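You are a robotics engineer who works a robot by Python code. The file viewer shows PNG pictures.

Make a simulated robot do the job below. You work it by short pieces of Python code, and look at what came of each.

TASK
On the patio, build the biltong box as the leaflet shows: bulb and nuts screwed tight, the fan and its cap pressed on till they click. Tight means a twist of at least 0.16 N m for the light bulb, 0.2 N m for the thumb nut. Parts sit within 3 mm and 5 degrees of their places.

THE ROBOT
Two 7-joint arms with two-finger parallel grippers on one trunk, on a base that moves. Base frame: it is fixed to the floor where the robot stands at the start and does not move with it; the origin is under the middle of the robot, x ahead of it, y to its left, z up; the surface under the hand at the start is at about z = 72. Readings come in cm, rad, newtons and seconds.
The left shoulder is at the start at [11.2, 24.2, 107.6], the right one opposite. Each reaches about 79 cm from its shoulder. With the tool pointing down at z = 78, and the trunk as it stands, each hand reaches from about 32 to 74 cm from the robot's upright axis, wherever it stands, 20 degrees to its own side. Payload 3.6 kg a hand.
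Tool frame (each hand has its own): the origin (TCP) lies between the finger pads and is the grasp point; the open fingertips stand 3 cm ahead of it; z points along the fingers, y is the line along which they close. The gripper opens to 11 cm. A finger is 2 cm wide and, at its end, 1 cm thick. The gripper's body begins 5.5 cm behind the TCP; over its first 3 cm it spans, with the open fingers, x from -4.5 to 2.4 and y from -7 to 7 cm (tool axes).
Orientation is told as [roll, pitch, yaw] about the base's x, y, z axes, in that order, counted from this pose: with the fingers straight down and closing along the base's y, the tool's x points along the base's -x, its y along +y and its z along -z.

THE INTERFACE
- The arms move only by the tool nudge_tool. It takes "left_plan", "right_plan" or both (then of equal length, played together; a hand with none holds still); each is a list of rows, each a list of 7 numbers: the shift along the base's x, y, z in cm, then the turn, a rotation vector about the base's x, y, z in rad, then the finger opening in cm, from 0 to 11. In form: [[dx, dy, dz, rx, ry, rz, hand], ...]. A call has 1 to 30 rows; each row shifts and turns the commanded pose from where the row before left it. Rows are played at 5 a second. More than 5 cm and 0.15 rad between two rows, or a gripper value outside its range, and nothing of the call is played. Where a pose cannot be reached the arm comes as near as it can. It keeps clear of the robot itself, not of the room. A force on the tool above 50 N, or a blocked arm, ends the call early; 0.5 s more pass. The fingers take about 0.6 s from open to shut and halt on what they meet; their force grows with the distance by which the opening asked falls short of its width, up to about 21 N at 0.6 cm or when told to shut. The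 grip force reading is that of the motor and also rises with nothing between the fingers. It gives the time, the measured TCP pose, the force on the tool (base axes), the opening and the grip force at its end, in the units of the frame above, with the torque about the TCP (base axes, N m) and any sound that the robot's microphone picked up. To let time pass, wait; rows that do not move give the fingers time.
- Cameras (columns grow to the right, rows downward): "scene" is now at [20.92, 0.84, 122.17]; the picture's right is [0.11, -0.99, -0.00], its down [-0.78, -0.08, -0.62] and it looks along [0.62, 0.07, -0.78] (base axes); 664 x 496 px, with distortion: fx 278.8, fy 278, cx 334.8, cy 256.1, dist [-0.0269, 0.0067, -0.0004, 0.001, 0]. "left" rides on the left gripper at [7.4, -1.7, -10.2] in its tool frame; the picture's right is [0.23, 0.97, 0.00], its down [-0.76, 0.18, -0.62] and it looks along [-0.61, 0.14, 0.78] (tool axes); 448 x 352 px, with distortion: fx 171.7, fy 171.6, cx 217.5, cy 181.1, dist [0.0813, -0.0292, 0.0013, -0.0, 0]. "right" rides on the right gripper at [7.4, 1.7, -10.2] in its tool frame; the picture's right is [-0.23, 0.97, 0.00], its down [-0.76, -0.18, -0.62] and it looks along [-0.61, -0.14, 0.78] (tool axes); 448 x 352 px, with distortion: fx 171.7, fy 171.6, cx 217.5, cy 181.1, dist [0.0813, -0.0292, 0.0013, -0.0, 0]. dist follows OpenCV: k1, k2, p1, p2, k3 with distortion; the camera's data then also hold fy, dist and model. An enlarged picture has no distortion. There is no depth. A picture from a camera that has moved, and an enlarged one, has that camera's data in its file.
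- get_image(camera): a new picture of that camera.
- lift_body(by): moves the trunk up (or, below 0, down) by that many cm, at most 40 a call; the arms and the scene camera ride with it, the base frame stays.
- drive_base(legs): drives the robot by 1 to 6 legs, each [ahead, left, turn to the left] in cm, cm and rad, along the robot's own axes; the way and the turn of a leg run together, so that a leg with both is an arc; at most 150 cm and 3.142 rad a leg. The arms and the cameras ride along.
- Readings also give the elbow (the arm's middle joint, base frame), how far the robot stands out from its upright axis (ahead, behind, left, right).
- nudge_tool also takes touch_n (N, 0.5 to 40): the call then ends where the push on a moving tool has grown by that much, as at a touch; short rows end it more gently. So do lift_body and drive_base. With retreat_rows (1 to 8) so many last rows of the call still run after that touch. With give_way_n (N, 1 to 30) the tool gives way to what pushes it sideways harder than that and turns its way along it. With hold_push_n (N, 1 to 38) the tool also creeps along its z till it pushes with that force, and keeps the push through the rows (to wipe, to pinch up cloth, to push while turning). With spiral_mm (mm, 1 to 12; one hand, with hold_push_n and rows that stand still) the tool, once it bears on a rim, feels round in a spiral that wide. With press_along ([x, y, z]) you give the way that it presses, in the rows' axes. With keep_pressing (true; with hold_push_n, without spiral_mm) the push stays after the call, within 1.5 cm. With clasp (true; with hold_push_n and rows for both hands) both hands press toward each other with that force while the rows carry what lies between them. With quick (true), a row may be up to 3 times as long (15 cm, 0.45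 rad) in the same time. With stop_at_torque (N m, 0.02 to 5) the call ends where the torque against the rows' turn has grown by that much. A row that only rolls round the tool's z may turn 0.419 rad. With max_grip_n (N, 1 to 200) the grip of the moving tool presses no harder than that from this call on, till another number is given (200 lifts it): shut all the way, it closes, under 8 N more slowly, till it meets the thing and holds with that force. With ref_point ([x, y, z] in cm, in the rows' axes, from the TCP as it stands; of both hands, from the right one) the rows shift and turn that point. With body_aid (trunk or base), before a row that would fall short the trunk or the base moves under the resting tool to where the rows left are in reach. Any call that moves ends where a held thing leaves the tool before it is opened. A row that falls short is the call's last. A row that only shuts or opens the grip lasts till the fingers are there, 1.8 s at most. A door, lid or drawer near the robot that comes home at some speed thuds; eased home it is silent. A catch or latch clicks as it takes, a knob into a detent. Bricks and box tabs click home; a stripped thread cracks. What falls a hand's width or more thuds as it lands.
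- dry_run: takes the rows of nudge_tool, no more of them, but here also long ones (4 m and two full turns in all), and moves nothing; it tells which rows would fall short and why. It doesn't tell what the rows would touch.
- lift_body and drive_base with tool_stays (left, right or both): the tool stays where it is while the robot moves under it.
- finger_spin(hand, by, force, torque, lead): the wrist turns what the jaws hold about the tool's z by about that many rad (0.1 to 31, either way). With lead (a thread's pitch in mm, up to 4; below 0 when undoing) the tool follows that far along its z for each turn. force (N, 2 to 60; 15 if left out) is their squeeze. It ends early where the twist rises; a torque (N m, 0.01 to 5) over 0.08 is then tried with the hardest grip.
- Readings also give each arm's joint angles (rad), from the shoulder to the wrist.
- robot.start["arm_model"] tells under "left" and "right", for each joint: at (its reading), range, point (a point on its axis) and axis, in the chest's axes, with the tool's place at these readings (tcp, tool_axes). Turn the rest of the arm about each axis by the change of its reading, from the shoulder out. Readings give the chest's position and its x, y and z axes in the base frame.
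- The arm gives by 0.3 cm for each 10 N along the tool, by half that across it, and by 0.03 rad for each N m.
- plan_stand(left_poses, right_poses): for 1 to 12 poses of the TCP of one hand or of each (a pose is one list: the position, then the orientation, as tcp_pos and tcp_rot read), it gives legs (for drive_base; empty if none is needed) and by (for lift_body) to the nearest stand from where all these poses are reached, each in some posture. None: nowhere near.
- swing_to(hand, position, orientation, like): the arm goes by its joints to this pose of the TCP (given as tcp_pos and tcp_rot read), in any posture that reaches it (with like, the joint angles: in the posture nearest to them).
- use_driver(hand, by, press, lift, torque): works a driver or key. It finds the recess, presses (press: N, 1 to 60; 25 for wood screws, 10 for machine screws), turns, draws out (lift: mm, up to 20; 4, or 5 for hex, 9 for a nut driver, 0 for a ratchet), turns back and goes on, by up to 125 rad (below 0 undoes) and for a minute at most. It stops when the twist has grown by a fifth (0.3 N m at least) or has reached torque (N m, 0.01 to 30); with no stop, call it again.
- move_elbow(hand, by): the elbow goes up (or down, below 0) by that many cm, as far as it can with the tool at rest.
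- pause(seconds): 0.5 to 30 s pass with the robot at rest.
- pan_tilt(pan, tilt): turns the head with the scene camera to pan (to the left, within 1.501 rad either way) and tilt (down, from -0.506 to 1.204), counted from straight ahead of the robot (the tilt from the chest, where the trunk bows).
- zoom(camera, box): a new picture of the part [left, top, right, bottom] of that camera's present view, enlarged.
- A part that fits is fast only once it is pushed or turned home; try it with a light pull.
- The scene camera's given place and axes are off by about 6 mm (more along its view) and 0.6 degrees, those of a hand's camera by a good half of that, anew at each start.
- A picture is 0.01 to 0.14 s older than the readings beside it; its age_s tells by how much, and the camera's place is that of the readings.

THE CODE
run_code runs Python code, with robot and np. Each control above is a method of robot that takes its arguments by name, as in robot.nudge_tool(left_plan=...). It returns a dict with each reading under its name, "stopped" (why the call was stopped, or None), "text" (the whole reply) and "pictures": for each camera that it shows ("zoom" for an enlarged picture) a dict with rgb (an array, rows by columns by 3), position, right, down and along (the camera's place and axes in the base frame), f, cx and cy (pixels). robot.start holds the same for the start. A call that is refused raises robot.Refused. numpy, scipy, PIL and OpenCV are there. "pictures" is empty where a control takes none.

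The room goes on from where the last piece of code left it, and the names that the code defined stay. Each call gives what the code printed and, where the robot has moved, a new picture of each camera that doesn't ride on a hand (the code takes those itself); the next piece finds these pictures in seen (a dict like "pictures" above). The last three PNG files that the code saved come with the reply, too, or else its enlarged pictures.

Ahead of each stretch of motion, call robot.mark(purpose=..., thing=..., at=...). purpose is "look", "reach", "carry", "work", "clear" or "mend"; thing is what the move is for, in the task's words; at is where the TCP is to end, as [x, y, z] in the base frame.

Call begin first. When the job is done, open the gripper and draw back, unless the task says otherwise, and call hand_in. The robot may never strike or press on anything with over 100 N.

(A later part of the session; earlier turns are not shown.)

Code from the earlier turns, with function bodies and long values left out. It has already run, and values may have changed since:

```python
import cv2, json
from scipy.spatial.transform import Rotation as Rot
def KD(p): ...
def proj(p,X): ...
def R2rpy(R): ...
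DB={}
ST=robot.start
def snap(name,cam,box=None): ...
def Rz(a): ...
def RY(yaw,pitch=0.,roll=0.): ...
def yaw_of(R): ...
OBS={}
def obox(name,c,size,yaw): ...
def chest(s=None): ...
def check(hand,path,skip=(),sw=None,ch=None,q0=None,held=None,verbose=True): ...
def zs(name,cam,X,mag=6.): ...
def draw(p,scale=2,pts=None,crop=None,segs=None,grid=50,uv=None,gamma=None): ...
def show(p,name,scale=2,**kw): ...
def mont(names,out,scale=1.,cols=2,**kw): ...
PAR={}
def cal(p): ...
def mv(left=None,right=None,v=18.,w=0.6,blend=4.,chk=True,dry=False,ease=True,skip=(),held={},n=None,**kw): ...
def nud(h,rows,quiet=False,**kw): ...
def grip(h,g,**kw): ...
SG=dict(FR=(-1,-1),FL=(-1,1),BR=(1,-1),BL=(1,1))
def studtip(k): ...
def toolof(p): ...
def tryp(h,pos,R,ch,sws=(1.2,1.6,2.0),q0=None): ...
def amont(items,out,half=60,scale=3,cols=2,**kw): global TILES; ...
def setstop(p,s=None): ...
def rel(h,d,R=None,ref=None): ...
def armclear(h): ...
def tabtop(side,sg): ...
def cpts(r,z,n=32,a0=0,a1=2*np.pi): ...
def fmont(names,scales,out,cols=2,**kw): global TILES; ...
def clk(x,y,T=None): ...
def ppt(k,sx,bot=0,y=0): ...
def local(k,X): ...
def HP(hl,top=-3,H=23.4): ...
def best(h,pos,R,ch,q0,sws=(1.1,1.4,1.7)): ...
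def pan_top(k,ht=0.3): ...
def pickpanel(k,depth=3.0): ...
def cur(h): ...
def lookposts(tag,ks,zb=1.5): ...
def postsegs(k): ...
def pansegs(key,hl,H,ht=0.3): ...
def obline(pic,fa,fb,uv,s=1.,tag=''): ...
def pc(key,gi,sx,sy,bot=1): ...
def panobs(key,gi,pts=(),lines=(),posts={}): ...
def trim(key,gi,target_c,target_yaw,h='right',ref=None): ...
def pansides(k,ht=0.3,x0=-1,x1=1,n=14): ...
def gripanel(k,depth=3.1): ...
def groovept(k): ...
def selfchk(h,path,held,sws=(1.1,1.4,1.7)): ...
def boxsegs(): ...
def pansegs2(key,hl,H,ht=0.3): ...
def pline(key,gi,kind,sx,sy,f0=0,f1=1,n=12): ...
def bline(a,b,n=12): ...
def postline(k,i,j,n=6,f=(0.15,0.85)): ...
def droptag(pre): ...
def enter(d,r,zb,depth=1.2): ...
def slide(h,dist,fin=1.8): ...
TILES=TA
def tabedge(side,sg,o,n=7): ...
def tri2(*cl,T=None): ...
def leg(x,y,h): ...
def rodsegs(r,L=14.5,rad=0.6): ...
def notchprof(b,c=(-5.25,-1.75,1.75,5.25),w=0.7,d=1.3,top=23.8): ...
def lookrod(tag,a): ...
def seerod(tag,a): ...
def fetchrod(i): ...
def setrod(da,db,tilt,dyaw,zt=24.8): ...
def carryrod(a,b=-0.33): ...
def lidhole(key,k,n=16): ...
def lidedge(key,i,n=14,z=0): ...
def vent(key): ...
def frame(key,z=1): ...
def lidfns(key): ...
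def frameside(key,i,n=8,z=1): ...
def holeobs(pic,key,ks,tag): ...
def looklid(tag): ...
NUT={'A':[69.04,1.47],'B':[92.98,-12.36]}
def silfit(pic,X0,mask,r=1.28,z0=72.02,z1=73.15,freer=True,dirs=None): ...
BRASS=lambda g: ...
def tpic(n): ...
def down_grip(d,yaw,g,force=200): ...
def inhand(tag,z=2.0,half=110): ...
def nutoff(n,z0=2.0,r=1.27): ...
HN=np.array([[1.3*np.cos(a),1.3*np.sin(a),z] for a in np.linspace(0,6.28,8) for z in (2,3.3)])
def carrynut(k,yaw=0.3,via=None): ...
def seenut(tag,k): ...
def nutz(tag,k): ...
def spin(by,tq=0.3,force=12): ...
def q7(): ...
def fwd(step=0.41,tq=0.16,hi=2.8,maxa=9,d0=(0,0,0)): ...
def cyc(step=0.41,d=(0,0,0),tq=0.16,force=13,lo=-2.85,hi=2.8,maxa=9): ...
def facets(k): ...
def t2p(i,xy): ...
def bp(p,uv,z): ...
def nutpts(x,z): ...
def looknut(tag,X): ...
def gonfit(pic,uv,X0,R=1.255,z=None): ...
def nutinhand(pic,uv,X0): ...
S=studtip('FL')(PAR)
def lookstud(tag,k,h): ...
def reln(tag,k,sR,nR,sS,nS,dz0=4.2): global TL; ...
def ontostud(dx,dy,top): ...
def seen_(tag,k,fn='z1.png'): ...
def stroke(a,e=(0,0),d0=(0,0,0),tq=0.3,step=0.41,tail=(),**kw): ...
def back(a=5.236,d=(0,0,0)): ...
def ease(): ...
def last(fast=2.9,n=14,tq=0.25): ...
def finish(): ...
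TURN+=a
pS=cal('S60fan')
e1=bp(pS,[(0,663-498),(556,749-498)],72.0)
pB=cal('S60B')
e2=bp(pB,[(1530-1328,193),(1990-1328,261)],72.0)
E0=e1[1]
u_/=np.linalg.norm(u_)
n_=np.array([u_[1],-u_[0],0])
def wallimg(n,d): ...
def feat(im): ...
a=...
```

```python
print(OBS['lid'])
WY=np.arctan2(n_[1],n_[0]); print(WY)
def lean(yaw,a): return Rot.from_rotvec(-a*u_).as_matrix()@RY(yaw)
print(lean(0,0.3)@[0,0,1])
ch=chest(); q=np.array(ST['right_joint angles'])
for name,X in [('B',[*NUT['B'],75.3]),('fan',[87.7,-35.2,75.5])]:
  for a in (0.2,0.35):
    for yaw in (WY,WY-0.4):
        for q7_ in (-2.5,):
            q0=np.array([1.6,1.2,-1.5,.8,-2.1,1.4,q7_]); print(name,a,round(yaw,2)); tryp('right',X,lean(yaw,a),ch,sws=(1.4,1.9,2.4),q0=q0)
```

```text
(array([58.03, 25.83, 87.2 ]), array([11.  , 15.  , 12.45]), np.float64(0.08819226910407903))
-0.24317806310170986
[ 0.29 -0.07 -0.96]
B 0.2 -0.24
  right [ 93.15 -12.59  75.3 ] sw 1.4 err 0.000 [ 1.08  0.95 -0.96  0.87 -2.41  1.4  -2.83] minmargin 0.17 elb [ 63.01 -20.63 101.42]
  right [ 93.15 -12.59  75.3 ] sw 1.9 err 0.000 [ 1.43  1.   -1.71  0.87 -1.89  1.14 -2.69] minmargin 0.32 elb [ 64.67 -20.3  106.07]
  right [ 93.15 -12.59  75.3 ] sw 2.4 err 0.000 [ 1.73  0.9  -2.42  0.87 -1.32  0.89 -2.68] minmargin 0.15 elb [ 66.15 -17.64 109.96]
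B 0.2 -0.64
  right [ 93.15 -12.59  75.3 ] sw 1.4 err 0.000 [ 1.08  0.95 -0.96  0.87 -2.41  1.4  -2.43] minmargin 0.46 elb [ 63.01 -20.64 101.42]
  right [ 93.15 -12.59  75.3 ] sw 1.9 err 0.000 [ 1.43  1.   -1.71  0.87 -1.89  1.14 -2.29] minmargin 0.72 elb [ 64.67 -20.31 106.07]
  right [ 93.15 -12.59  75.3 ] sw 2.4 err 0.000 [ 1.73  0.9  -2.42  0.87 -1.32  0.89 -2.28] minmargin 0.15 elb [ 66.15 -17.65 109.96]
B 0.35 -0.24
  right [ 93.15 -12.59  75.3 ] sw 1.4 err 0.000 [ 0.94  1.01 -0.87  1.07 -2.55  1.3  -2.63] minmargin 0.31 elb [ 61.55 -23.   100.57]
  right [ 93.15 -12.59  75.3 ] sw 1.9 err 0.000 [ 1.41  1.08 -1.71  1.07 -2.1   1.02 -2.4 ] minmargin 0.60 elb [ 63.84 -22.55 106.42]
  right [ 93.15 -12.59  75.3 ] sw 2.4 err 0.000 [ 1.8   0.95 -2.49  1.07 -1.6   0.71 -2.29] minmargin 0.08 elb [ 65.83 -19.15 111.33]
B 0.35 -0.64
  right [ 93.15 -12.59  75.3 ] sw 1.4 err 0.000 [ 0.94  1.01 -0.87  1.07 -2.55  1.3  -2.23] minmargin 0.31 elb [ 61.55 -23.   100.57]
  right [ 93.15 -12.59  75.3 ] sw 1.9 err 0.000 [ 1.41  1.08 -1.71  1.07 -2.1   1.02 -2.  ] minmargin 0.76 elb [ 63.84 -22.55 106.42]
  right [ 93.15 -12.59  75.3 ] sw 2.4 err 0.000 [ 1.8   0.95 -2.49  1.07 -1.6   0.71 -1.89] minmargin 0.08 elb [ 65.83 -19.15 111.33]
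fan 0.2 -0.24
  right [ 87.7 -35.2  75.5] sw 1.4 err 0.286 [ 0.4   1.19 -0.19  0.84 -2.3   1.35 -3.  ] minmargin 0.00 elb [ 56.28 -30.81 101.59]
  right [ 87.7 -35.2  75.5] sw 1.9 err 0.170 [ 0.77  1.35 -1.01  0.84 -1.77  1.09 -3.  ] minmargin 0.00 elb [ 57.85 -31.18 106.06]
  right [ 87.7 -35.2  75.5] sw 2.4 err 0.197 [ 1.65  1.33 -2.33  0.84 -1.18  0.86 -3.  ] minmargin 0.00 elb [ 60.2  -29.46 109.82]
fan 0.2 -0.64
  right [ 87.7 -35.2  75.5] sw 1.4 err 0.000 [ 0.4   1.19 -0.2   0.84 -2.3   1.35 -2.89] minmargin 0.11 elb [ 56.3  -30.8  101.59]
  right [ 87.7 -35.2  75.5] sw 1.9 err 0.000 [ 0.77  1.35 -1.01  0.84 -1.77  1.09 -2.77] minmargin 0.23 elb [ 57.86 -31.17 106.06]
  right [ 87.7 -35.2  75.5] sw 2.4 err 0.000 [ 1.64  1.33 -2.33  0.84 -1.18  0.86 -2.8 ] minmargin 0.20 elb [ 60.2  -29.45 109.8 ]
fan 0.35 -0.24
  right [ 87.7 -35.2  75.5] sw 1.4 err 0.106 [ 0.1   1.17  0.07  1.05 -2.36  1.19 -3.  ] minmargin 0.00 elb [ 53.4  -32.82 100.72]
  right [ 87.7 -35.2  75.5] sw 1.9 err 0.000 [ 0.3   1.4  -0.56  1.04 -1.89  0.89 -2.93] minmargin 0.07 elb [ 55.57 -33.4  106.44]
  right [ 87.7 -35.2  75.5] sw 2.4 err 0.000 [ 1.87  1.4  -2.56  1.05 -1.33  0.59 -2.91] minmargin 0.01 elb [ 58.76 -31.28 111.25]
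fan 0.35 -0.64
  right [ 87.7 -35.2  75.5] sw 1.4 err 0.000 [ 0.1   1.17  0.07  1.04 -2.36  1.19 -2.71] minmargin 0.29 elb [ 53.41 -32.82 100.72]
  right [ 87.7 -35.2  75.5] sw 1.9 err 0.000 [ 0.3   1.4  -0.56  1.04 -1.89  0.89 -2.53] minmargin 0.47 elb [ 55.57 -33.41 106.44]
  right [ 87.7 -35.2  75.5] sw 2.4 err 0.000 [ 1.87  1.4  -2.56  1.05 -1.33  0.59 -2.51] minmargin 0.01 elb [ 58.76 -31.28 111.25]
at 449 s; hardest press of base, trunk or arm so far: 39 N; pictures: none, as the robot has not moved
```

```python
obox('wall',E0+n_*(1.8+5)+u_*30+[0,0,30],[10,200,120],WY)
def lean(yaw,a): return Rz(yaw)@Rot.from_rotvec([0,-a,0]).as_matrix()@RY(0.)
RB=lean(WY-0.12,0.28); ax=RB@[0,0,1]; print(ax)
GB=np.r_[NUT['B'],72.95]-ax*(2.5/-ax[2]); HB_=GB-ax*6; print(GB,HB_)
t,R=cur('right')
wr=[([t[0],t[1],110],-2.3,4.2),([72,3,110],-1.1,4.2),(GB-ax*14,RB,4.2),(HB_,RB,4.2)]
p_=mv(right=wr,v=22,w=0.68,blend=5,dry=True)
check('right',[(GB,RB,4.2)],q0=[1.3,1.0,-1.5,1.,-2.1,1.1,-2.4],sw=1.7)
```

```text
[ 0.26 -0.1  -0.96]
[ 92.48 -12.33  75.45] [ 90.93 -11.75  81.22]
right 23 rows; ik err 0.000 margin [0.42 0.31 0.4  0.64 0.61 0.76 0.63] {'fingers': (1.1, 'lid', 0), 'body': (4.4, 'wall', 22), 'cam': (10.0, 'lid', 16), 'wrist': (5.5, 'wall', 22), 'forearm': (8.0, 'wall', 22), 'upper': (12.8, 'FRs', 0)}
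every row is in reach
right 1 rows; ik err 0.000 margin [1.72 1.45 1.18 0.99 0.61 1.64 0.56] {'fingers': (4.0, 'wall', 0), 'body': (2.8, 'wall', 0), 'cam': (13.3, 'wall', 0), 'wrist': (3.9, 'wall', 0), 'forearm': (6.4, 'wall', 0), 'upper': (20.1, 'lid', 0)}
at 449 s; hardest press of base, trunk or arm so far: 39 N; pictures: scene
```

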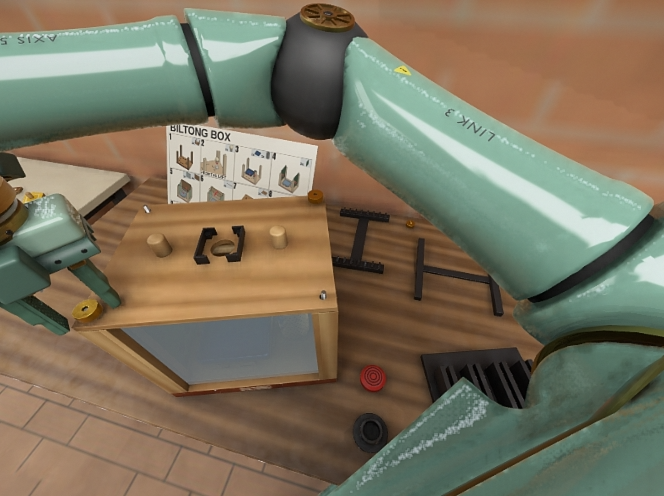

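```python
for k in SG: obox('nut'+k,studtip(k)(PAR)-[0,0,0.5],[2.6,2.6,1.4],0) if k in('BR','FL') else None
robot.mark(purpose='reach',thing='thumb nut',at=list(map(float,GB)))
o=mv(right=wr,v=22,w=0.68,blend=5)
zs('R71','right',[*NUT['B'],73],5); setstop('R71'); snap('R71w','right')
mont([draw(cal('R71'),2,grid=0,pts=[[*NUT['B'],73.4]]),draw(DB['R71w'],2,grid=0)],'z1.png')
```

```text
right 23 rows; ik err 0.000 margin [0.42 0.31 0.4  0.64 0.61 0.76 0.63] {'fingers': (0.3, 'nutFL', 0), 'body': (4.4, 'wall', 22), 'cam': (9.4, 'nutBR', 15), 'wrist': (5.5, 'wall', 22), 'forearm': (8.0, 'wall', 22), 'upper': (12.8, 'FRs', 0)}
t 454.1 stopped: None {}
  right [90.93, -11.7, 81.26] [-0.001, -0.281, -0.364] F [0.3, -1.2, -0.2] T [0.0, -0.03, 0.04] gap 4.26 0.1 elb [63.96, -23.98, 111.79] q [ 1.78  1.14 -2.07  1.26 -2.02  1.16 -2.26]
  TEXT: right joints allow a turn about the tool's z of: [5.411, -0.698] | hardest press of base, trunk or arm so far: 39 N | stops so far: 1
   true right [ 90.95 -11.68  81.24] [-0.002, -0.28, -0.365]
at 454 s; hardest press of base, trunk or arm so far: 39 N; pictures: scene, z1.png
```

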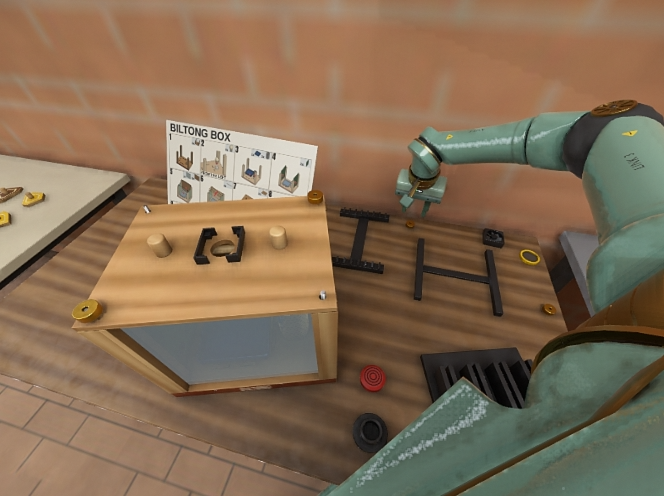

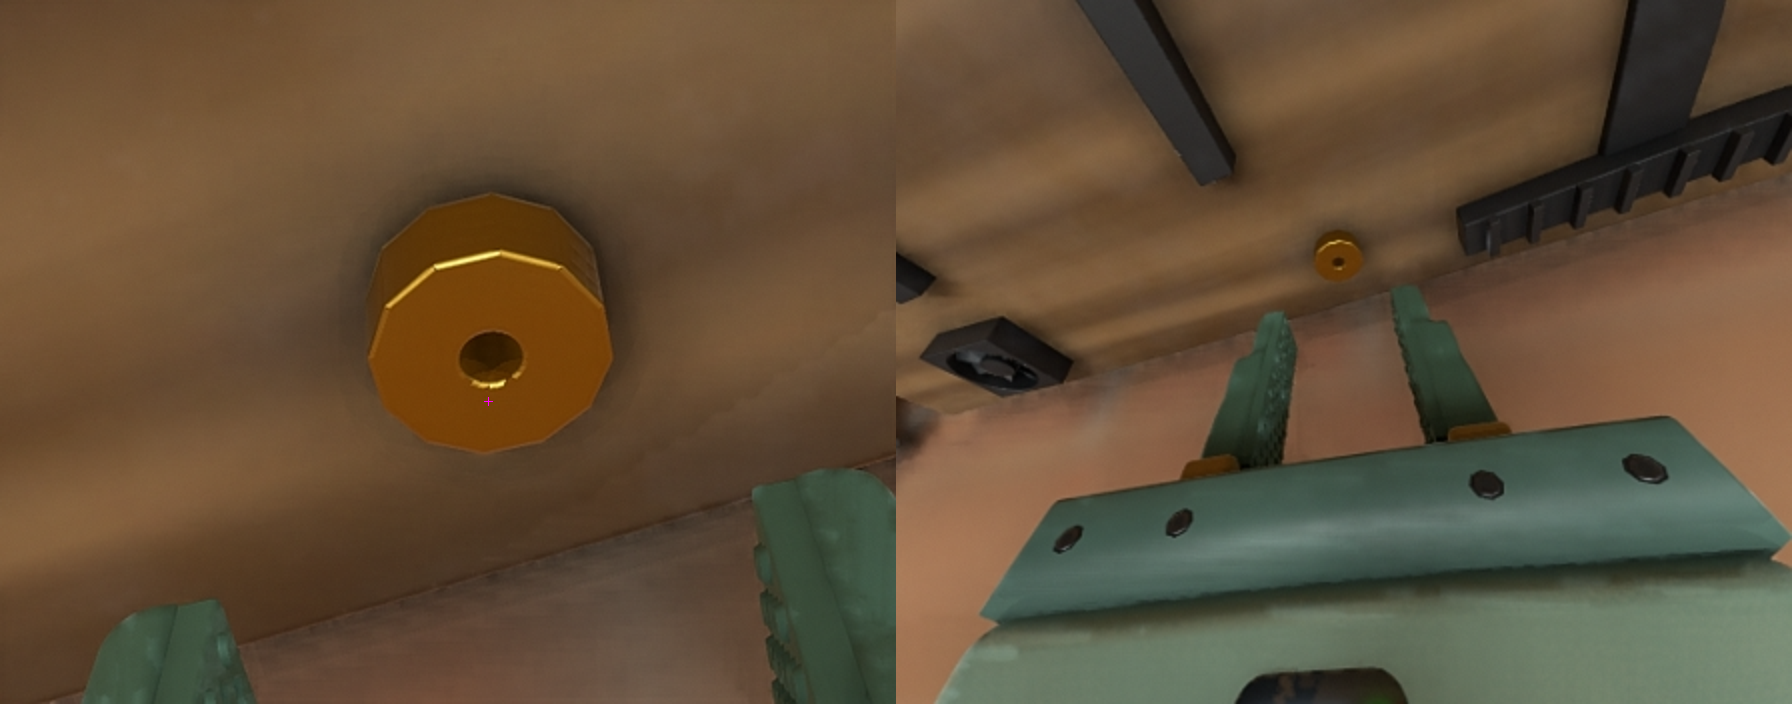

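```python
uv=(np.array([(501,252),(562,266),(603,305),(612,357),(592,407),(545,441),(485,453),(426,441),(382,405),(369,357),(387,305),(436,266)])+.5)/2-.5
x=gonfit('R71',uv,[*NUT['B'],73.4],R=1.28); x2=gonfit('R71',uv,[*NUT['B'],73.4],R=1.28,z=73.4)
t,R=toolof('R71'); print(t,cur('right')[0])
zs('R71fan','right',[87.7,-35.2,73],4); setstop('R71fan')
zs('S71fan','scene',[87.7,-35.2,73],6); setstop('S71fan'); zs('S71n','scene',[*NUT['B'],75],6); setstop('S71n')
mont(['R71fan','S71fan','S71n'],'z1.png',1,cols=3,grid=0)
fl=(x[3]+np.pi/12); yw=yaw_of(R); dy=(fl-(yw+np.pi/2)+np.pi/12)%(np.pi/6)-np.pi/12; print('yaw',yw,'to flats',dy)
```

```text
R71 centre [ 92.65 -12.23  73.44] vertex angle 0.417 rms 0.012
R71 centre [ 92.68 -12.25  73.4 ] vertex angle 0.417 rms 0.013
[ 90.97 -11.66  81.21] [ 90.95 -11.68  81.24]
yaw -0.36511341374757944 to flats -0.003635493977563742
at 454 s; hardest press of base, trunk or arm so far: 39 N; pictures: z1.png
```

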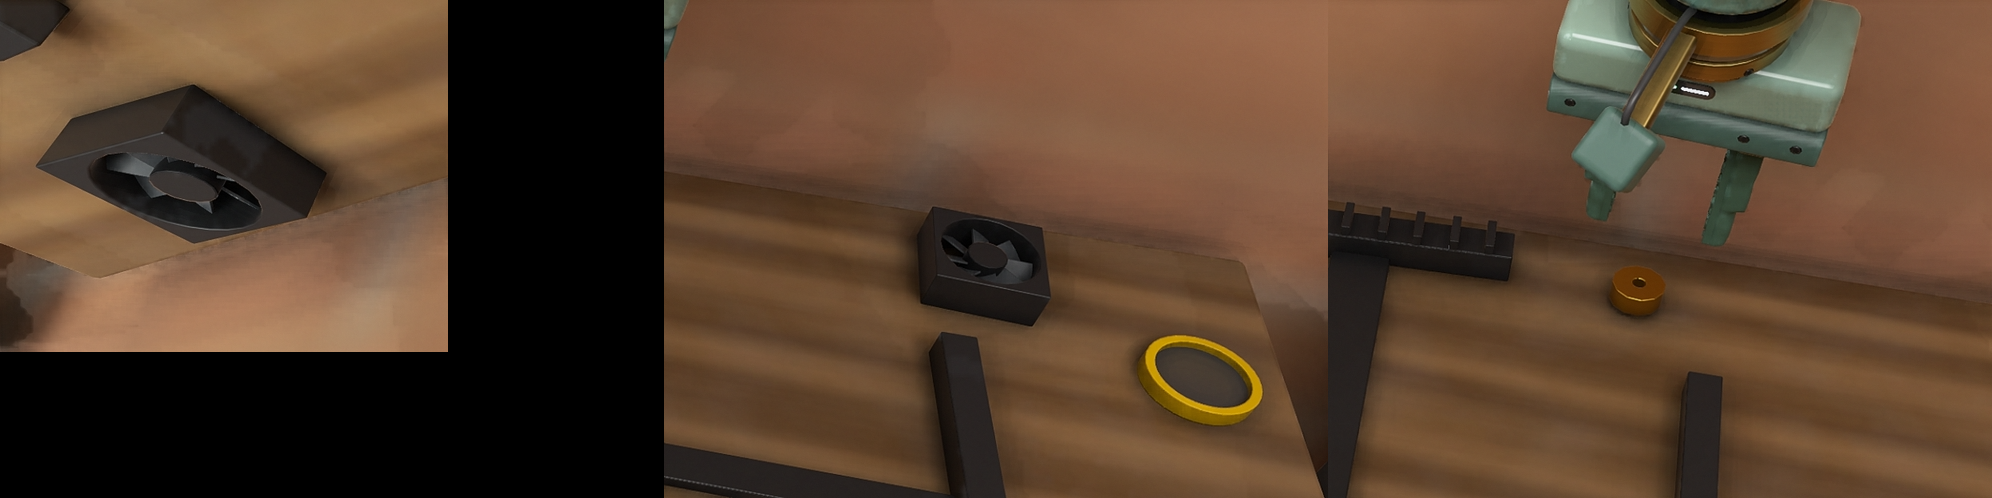

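```python
GB=np.r_[92.67,-12.24,72.95]-ax*(2.5/-ax[2]); d=GB-toolof('R71')[0]; print(d)
o=mv(right=[(rel('right',d*[0.55,0.55,0.5]),RB,4.2),(rel('right',d),RB,4.2)],v=9,chk=False)
o=grip('right',0,max_grip_n=200)
inhand('R72'); show(cal('R72'),'z1.png',2,grid=0)
```

```text
[ 1.03 -0.32 -5.76]
t 455.6 stopped: None {}
  right [92.12, -12.13, 75.42] [-0.002, -0.281, -0.366] F [0.3, -0.8, -0.4] T [-0.02, -0.02, -0.02] gap 4.26 0.1 elb [64.62, -21.34, 108.52] q [ 1.6   1.03 -2.03  1.06 -1.9   1.   -2.28]
  TEXT: right joints allow a turn about the tool's z of: [5.411, -0.698] | hardest press of base, trunk or arm so far: 39 N | stops so far: 1
   true right [ 92.08 -12.18  75.41] [-0.002, -0.281, -0.366]
t 456.4 stopped: None {}
  right [92.1, -12.09, 75.47] [-0.002, -0.281, -0.366] F [0.1, 0.0, -0.2] T [0.0, 0.0, 0.02] gap 2.36 21.0 elb [64.8, -21.28, 108.36] q [ 1.6   1.03 -2.03  1.07 -1.9   1.   -2.28]
  TEXT: right joints allow a turn about the tool's z of: [5.411, -0.698] | hardest press of base, trunk or arm so far: 39 N | stops so far: 1
at 456 s; hardest press of base, trunk or arm so far: 39 N; pictures: scene, z1.png
```

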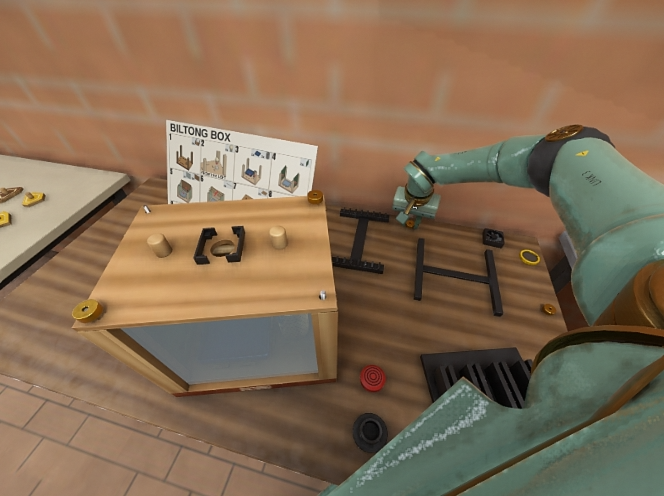

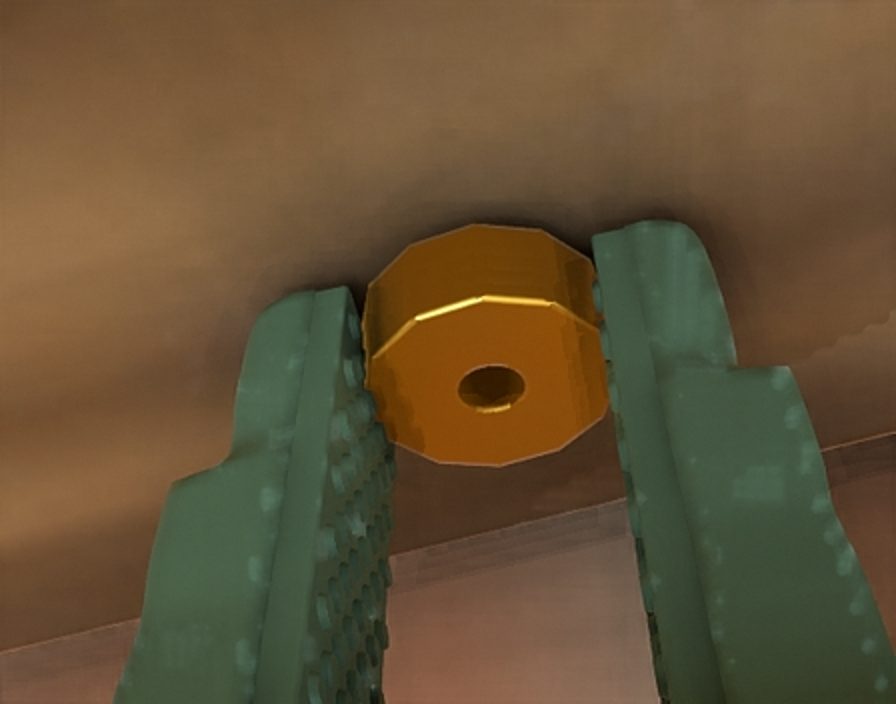

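```python
uv=(np.array([(482,298),(553,303),(601,332),(606,412),(564,447),(501,465),(438,463),(390,439),(372,358),(415,319)])+.5)/2-.5
hB=nutinhand('R72',uv,[92.67,-12.24,73.4]); t,R=toolof('R72'); print(R.T@(bp(cal('R72'),[(245.3,193.2)],73.4)[0]-t))
RG=cur('right')[1]; S=studtip('BL')(PAR)
YB=0.2; RBL=Rz(YB-yaw_of(RG))@RG; print(R2rpy(RBL))
tryp('right',S+[0,0,0.6]-RBL@hB,RBL,chest(),sws=(1.4,1.7,2.0),q0=[1.9,-.15,-1.5,.7,-2.2,2.1,-2.6])
t,R=cur('right'); T_=S+[0,0,4.2]-RBL@hB
wr=[(t+[-1.5,0.4,6],None,None),([81,-1,108],Rz(0.25)@RG,None),([72,14,111.5],Rz(0.4)@RG,None),([T_[0]+0.5,T_[1]-4,111],RBL,None),(T_,RBL,None)]
p_=mv(right=wr,held={'right':HN},v=22,w=0.68,blend=5,dry=True)
```

```text
R72 centre [ 92.66 -12.41  73.37] vertex angle 0.049 rms 0.019
in hand [-0.06  0.03  2.19]
[-0.03  0.02  2.15]
[-0.   -0.28  0.2 ]
  right [ 65.58  39.85 103.57] sw 1.4 err 0.000 [ 1.83 -0.04 -1.34  1.01 -2.69  2.18 -2.52] minmargin 0.17 elb [ 59.53  10.58 115.6 ]
  right [ 65.58  39.85 103.57] sw 1.7 err 0.000 [ 1.97 -0.02 -1.6   1.01 -2.3   1.96 -2.37] minmargin 0.38 elb [ 59.34  10.04 119.14]
  right [ 65.58  39.85 103.57] sw 2.0 err 0.000 [ 2.11 -0.05 -1.87  1.01 -1.94  1.75 -2.27] minmargin 0.36 elb [ 58.21   9.99 122.54]
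right 22 rows; ik err 0.329 margin [0.11 0.33 0.   0.71 0.92 1.05 0.65] {'fingers': (3.2, 'BLs', 21), 'body': (3.4, 'wall', 0), 'cam': (10.3, 'knob1', 21), 'wrist': (4.5, 'wall', 0), 'forearm': (7.1, 'wall', 0), 'upper': (15.3, 'FRs', 21), 'held': (2.8, 'BLs', 21)}
every row is in reach
at 456 s; hardest press of base, trunk or arm so far: 39 N; pictures: scene
```

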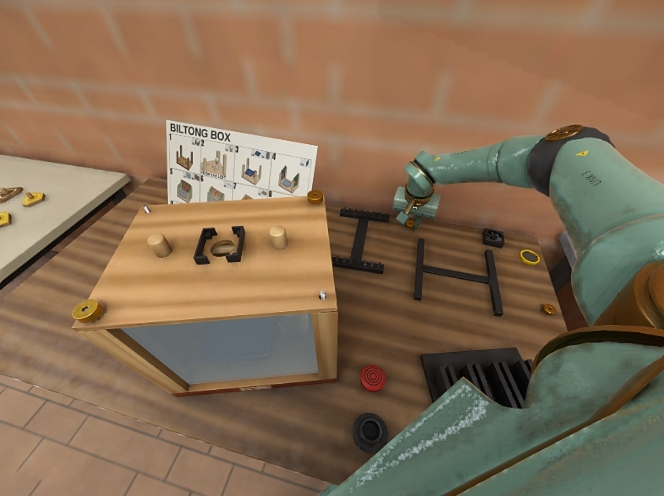

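```python
hB=np.array([-0.05,0.02,2.17])
robot.mark(purpose='carry',thing='thumb nut',at=[float(T_[0]),float(T_[1]),103.6])
o=mv(right=wr,held={'right':HN},v=22,w=0.68,blend=5,chk=False)
def lookstud(tag,k,h):
    S=studtip(k)(PAR); zs('R'+tag,'right',S+[0,0,1.3],4.5); zs('S'+tag,'scene',S+[0,0,2],6); setstop('R'+tag); setstop('S'+tag)
    t,R=toolof('R'+tag); sg=[t+R@h+cpts(1.28,-z) for z in(0,1.0)]+[S+cpts(0.2,0)]
    amont([('R'+tag,S+[0,0,1.3]),('S'+tag,S+[0,0,2.0])],'z1.png',170,2.5,2,segs=sg)
    print('tool',t,'stud',S,TILES)
lookstud('73','BL',hB)
```

```text
t 461.4 stopped: None {}
  right [65.42, 39.76, 107.15] [-0.003, -0.284, 0.2] F [-0.1, -0.4, -0.2] T [0.0, 0.02, 0.01] gap 2.36 20.6 elb [57.54, 10.0, 124.11] q [ 2.15 -0.05 -1.82  0.97 -1.96  1.84 -2.34]
  TEXT: right joints allow a turn about the tool's z of: [5.585, -0.698] | hardest press of base, trunk or arm so far: 39 N | stops so far: 1
   true right [ 65.46  39.75 107.18] [-0.003, -0.283, 0.2]
tool [ 65.5   39.74 107.21] stud [ 66.23  40.   100.89] [('R73', 0, 0, 850, 73, 12, 2.5), ('S73', 850, 0, 850, 155, 74, 2.5)]
at 461 s; hardest press of base, trunk or arm so far: 39 N; pictures: scene, z1.png
```

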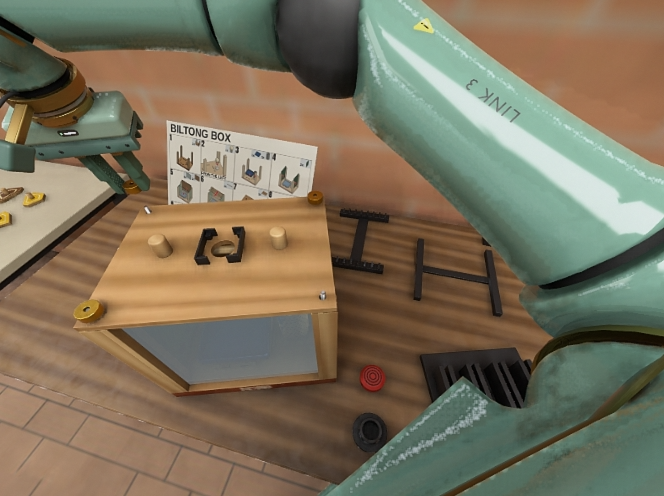

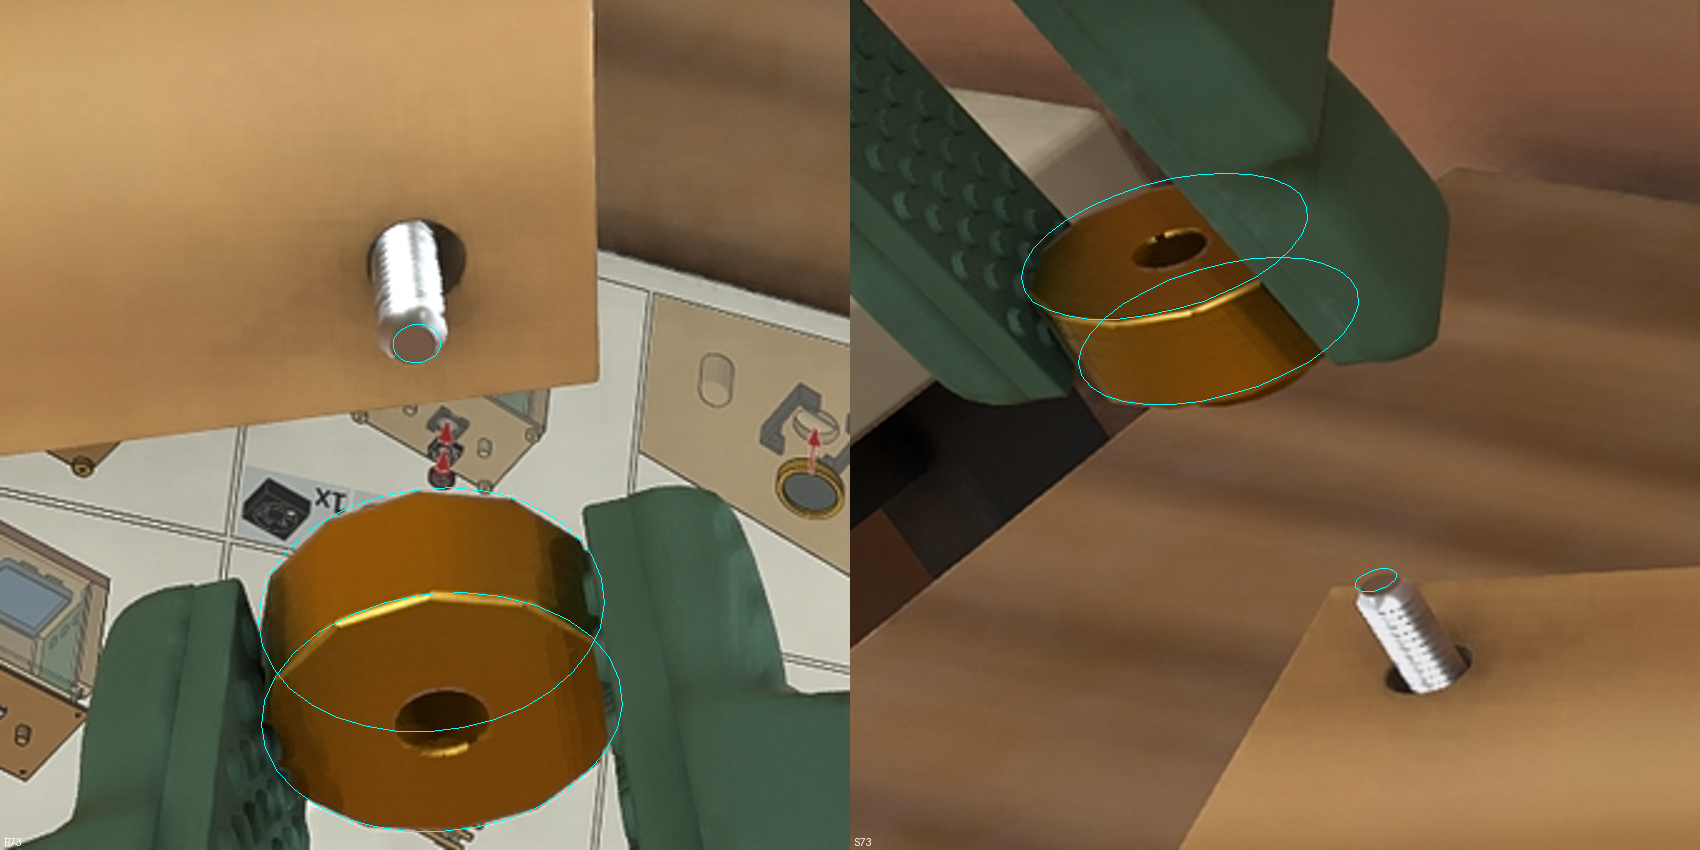

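```python
d=reln('73','BL',(413,344),(443,720),(1378,582),(1170,249))
t,R=toolof('R73'); print('hand-cam only',t+R@hB-bp(cal('R73'),t2p(0,(413,344)),100.89)[0])
snap('R73w','right'); p=DB['R73']
u,v=proj(DB['R73w'],studtip('BL')(PAR)+[0,0,1.3])[0]; print(u,v)
snap('R73l','right',[u+10,v-30,u+85,v+29]); snap('R73m','right',[u-40,v-30,u+35,v+29])
mont([draw(DB[n],2,grid=0) for n in['R73l','R73m']],'z2.png')
```

```text
stud by hand cam [ 66.23  39.97 100.89] by scene [ 66.19  39.96 100.89] nut top - tip [-0.03 -0.07  4.19] res [ 0.  -0.1  0.  -0.1]
hand-cam only [-0.09 -0.08  4.25]
217.20869266655248 137.6673331415723
at 461 s; hardest press of base, trunk or arm so far: 39 N; pictures: z2.png
```

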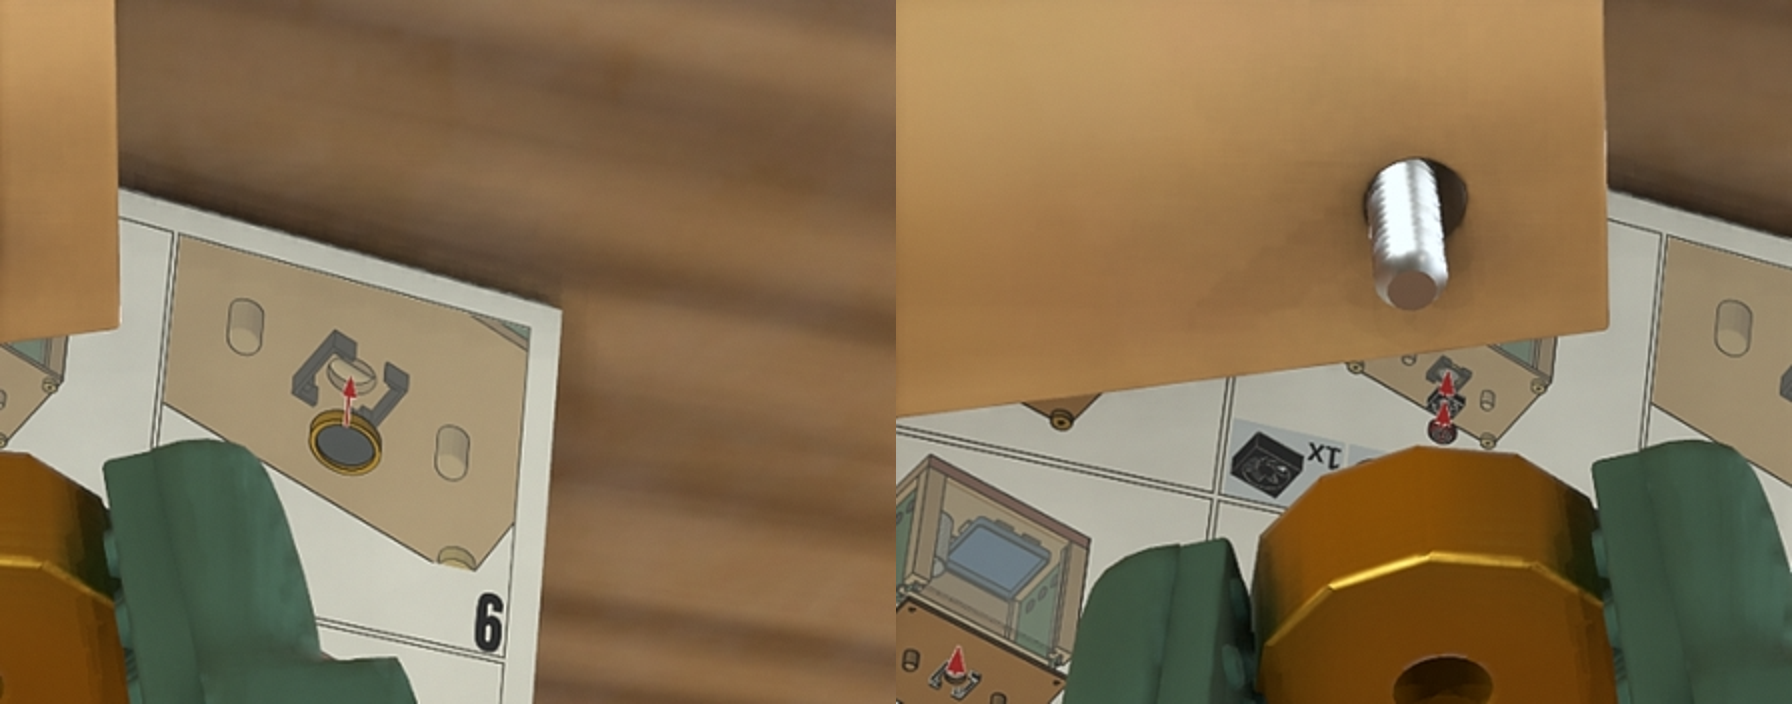

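```python
def ontostud(dx,dy,top,Rgoal=None):
    t,R=cur('right'); r=Rot.from_matrix((RY(yaw_of(R)) if Rgoal is None else Rgoal)@R.T).as_rotvec(); r[2]=0
    c=np.cross(r,R@[0,0,3.0]); a=top-1.4-0.5
    rows=[[dx-c[0],dy-c[1],-a*0.3,*r,0],[0,0,-a*0.4,0,0,0,0],[0,0,-a*0.3,0,0,0,0]]+[[0,0,-0.22,0,0,0,0]]*8
    o=nud('right',rows,touch_n=3); t1=cur('right')[0]; print(t1,'went',t1-t,'-> top over tip about %.2f'%(top+t1[2]-t[2])); return o
o=ontostud(0.05,0.07,4.2,RBL)
seen_('74','BL')
```

```text
t 464.3 stopped: stopped in row 10 (right hand): the force on the tool changed by as much as was asked; the commanded pose now lies on the row's line, as far along as the tool got {}
  right [65.59, 39.83, 103.58] [-0.003, -0.278, 0.199] F [-1.5, -1.9, -1.5] T [0.01, 0.05, -0.03] gap 2.36 21.1 elb [58.19, 9.88, 122.32] q [ 2.09 -0.04 -1.84  1.01 -1.98  1.77 -2.28]
  TEXT: right joints allow a turn about the tool's z of: [5.585, -0.698] | hardest press of base, trunk or arm so far: 39 N | stops so far: 1 | stopped in row 10 (right hand): the force on the tool changed by as much as was asked; the commanded pose now lies on the row's line, as far along as the tool got
[ 65.59  39.87 103.53] went [ 0.13  0.12 -3.65] -> top over tip about 0.55
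at 464 s; hardest press of base, trunk or arm so far: 39 N; pictures: scene, z1.png
```

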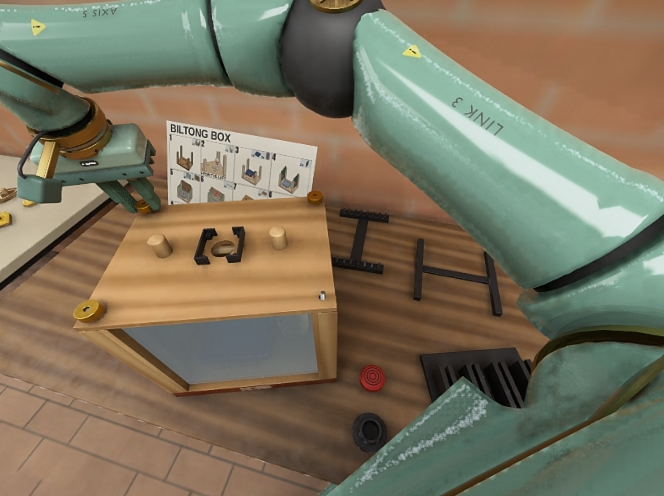

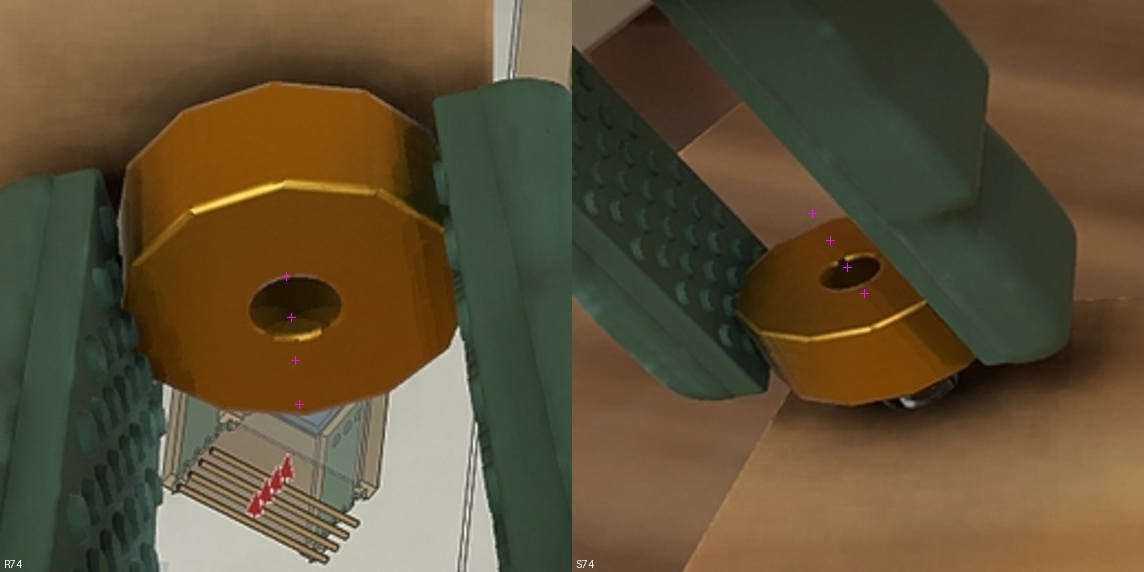

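```python
S=studtip('BL')(PAR); robot.mark(purpose='work',thing='thumb nut',at=[float(S[0]),float(S[1]),103.1])
t,R=cur('right'); N_=t+R@hB+ease(); print(N_)
T_=N_+[0,0,2.0]
grip('right',3.7,quiet=True)
o=mv(right=[(T_,0.2,3.7)],v=6,w=0.5,chk=False)
o=grip('right',0)
seen_('75','BL')
```

```text
[ 66.19  39.98 101.46]
t 467.0 stopped: None {}
  right [66.08, 40.13, 103.44] [-0.005, 0.002, 0.195] F [0.5, 0.1, 0.6] T [0.0, 0.01, 0.06] gap 3.78 0.2 elb [56.27, 12.74, 120.21] q [ 2.02 -0.16 -1.84  0.6  -1.82  1.97 -2.67]
  TEXT: right joints allow a turn about the tool's z of: [5.76, -0.349] | hardest press of base, trunk or arm so far: 39 N | stops so far: 1
   true right [ 66.1   40.03 103.47] [-0.005, 0.001, 0.194]
t 467.5 stopped: None {}
  right [66.08, 40.13, 103.41] [-0.005, 0.002, 0.196] F [0.5, 2.0, 1.0] T [0.04, -0.01, 0.02] gap 2.33 21.1 elb [56.27, 12.74, 120.21] q [ 2.02 -0.16 -1.84  0.6  -1.82  1.97 -2.66]
  TEXT: right joints allow a turn about the tool's z of: [5.76, -0.349] | hardest press of base, trunk or arm so far: 39 N | stops so far: 1
at 468 s; hardest press of base, trunk or arm so far: 39 N; pictures: scene, z1.png
```

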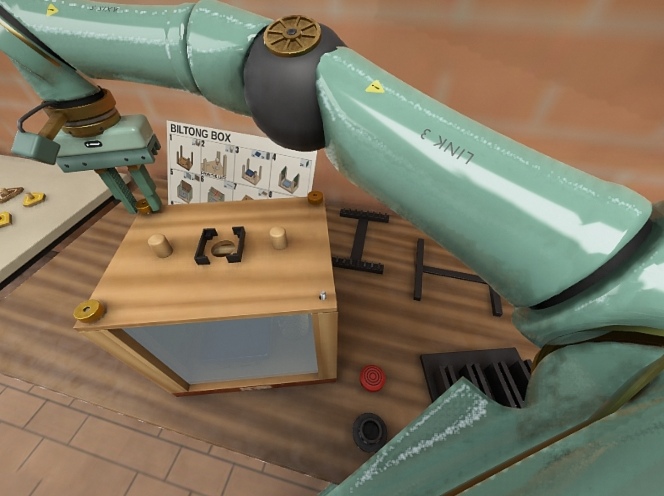

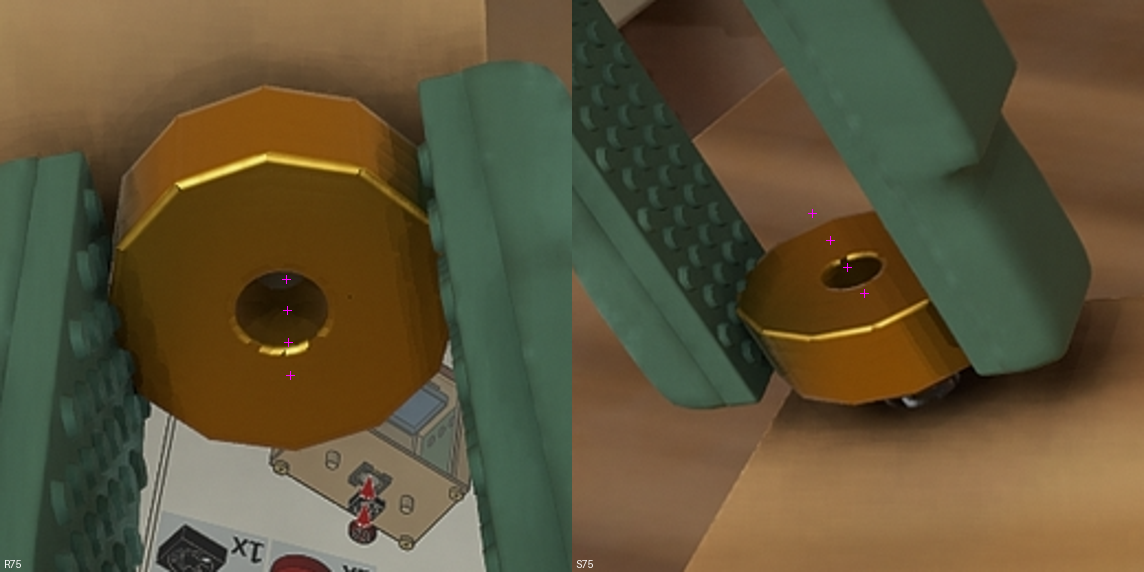

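```python
TL=list(TILES); t,R=toolof('R75'); e=bp(cal('R75'),t2p(0,(282,310)),101.47)[0]-t; print(e,R.T@e)
o=stroke(5.4,e=e[:2],d0=ease()); TURN=5.4
d=Rz(-5.4)@np.r_[e[:2],0]+ease()
for i in range(3):
    if o['stopped']: break
    o=back(5.236,d if i==0 else ease())
    if o['stopped'] or o['right_elbow'][2]<112: break
    o=stroke(5.236,d0=ease()); TURN+=5.236
print(TURN); seen_('76','BL')
```

```text
[ 0.1   0.03 -2.  ] [-0.1   0.02  2.  ]
t 470.9 q7 -2.67->2.67 a 5.40 F [-0.9, -5.3, 1.4] T [0.02, -0.02, 0.04] gap 2.33 tcp [66.22, 39.84, 103.35] elb [56.61, 13.22, 118.15] q [1.927, -0.154, -1.55, 0.574, -2.208, 2.112, 2.667] None
 back t 475.9 q7 -2.51 F [0.0, 0.3, 1.6] T [0.03, -0.04, 0.02] gap 2.5 tcp [66.16, 39.95, 103.31] elb [55.94, 13.0, 120.36] None
t 479.0 q7 -2.51->2.68 a 5.24 F [0.9, -3.6, 1.0] T [-0.09, 0.01, 0.01] gap 2.48 tcp [66.17, 39.78, 103.44] elb [56.64, 12.88, 118.31] q [1.925, -0.148, -1.548, 0.59, -2.211, 2.108, 2.683] None
 back t 483.2 q7 -2.49 F [-1.1, 1.9, -0.1] T [0.06, -0.01, 0.04] gap 2.48 tcp [66.03, 40.01, 103.09] elb [56.11, 13.03, 120.26] None
t 486.4 q7 -2.49->2.70 a 5.24 F [4.7, 3.1, 2.8] T [0.02, 0.03, 0.01] gap 2.35 tcp [66.33, 40.04, 103.19] elb [56.71, 12.85, 118.22] q [1.937, -0.147, -1.6, 0.593, -2.138, 2.072, 2.704] None
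 back t 491.4 q7 -2.49 F [-1.0, -1.3, 0.2] T [0.07, -0.02, 0.02] gap 2.45 tcp [66.26, 39.97, 103.16] elb [56.07, 12.83, 120.47] None
t 494.6 q7 -2.49->2.72 a 5.24 F [1.4, -1.7, 2.1] T [-0.08, -0.07, 0.01] gap 2.43 tcp [66.27, 39.88, 103.01] elb [56.57, 12.78, 119.03] q [1.946, -0.14, -1.642, 0.607, -2.082, 2.042, 2.719] None
21.108
at 495 s; hardest press of base, trunk or arm so far: 39 N; pictures: scene, z1.png
```

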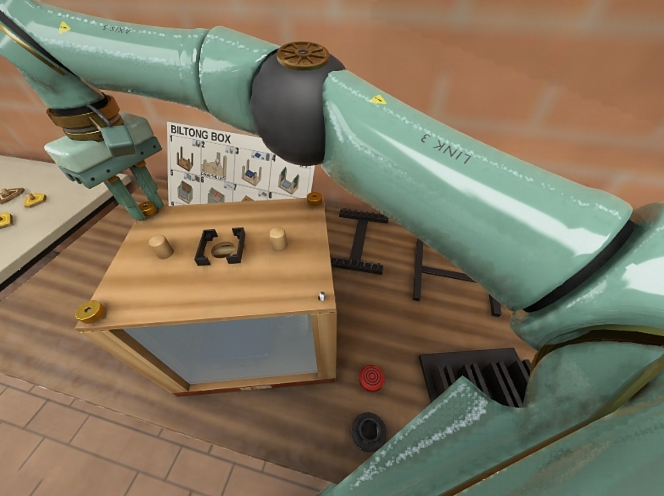

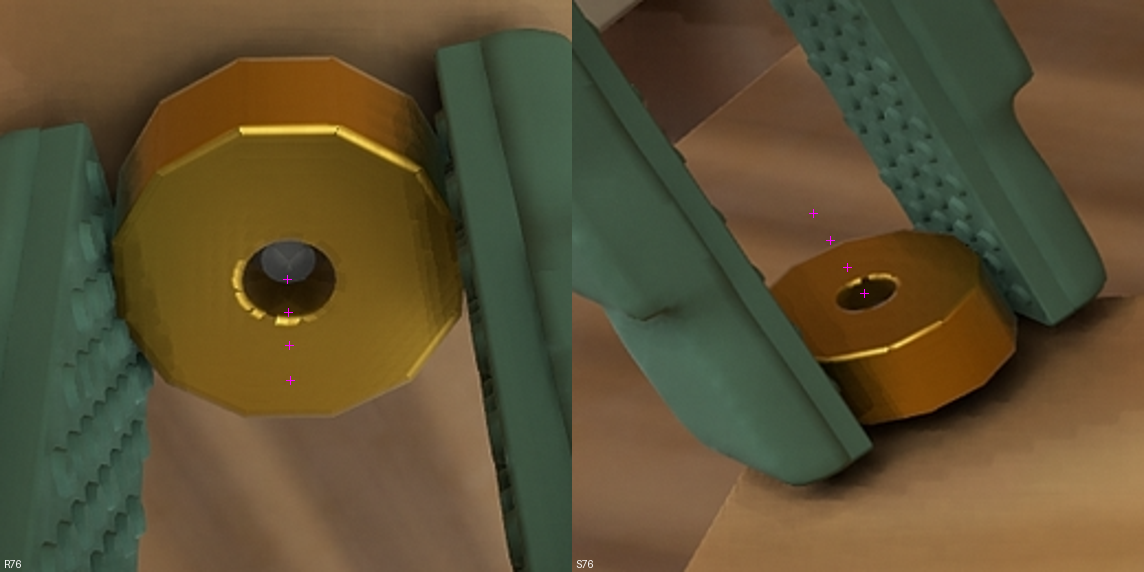

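```python
o=back(5.236,ease())
o,a=last(4.3,4); TURN+=a; print(TURN); seen_('77','BL')
amont([('Rx1',(251,208)),('R77',proj(cal('R77'),S+[0,0,.3])[0])],'z2.png',45,6,2)
```

```text
back t 498.7 q7 -2.49 F [0.0, -0.3, 1.0] T [0.05, 0.01, 0.04] gap 2.49 tcp [66.13, 40.06, 102.88] elb [55.83, 12.85, 120.41] None
t 502.4 turned 4.78 q7 2.27 F [6.1, 6.1, -0.5] T [0.03, -0.14, 0.14] gap 2.35 tcp [66.24, 39.99, 102.82] elb [56.86, 12.63, 119.04] None
25.89084690278604
at 502 s; hardest press of base, trunk or arm so far: 39 N; pictures: scene, z1.png, z2.png
```

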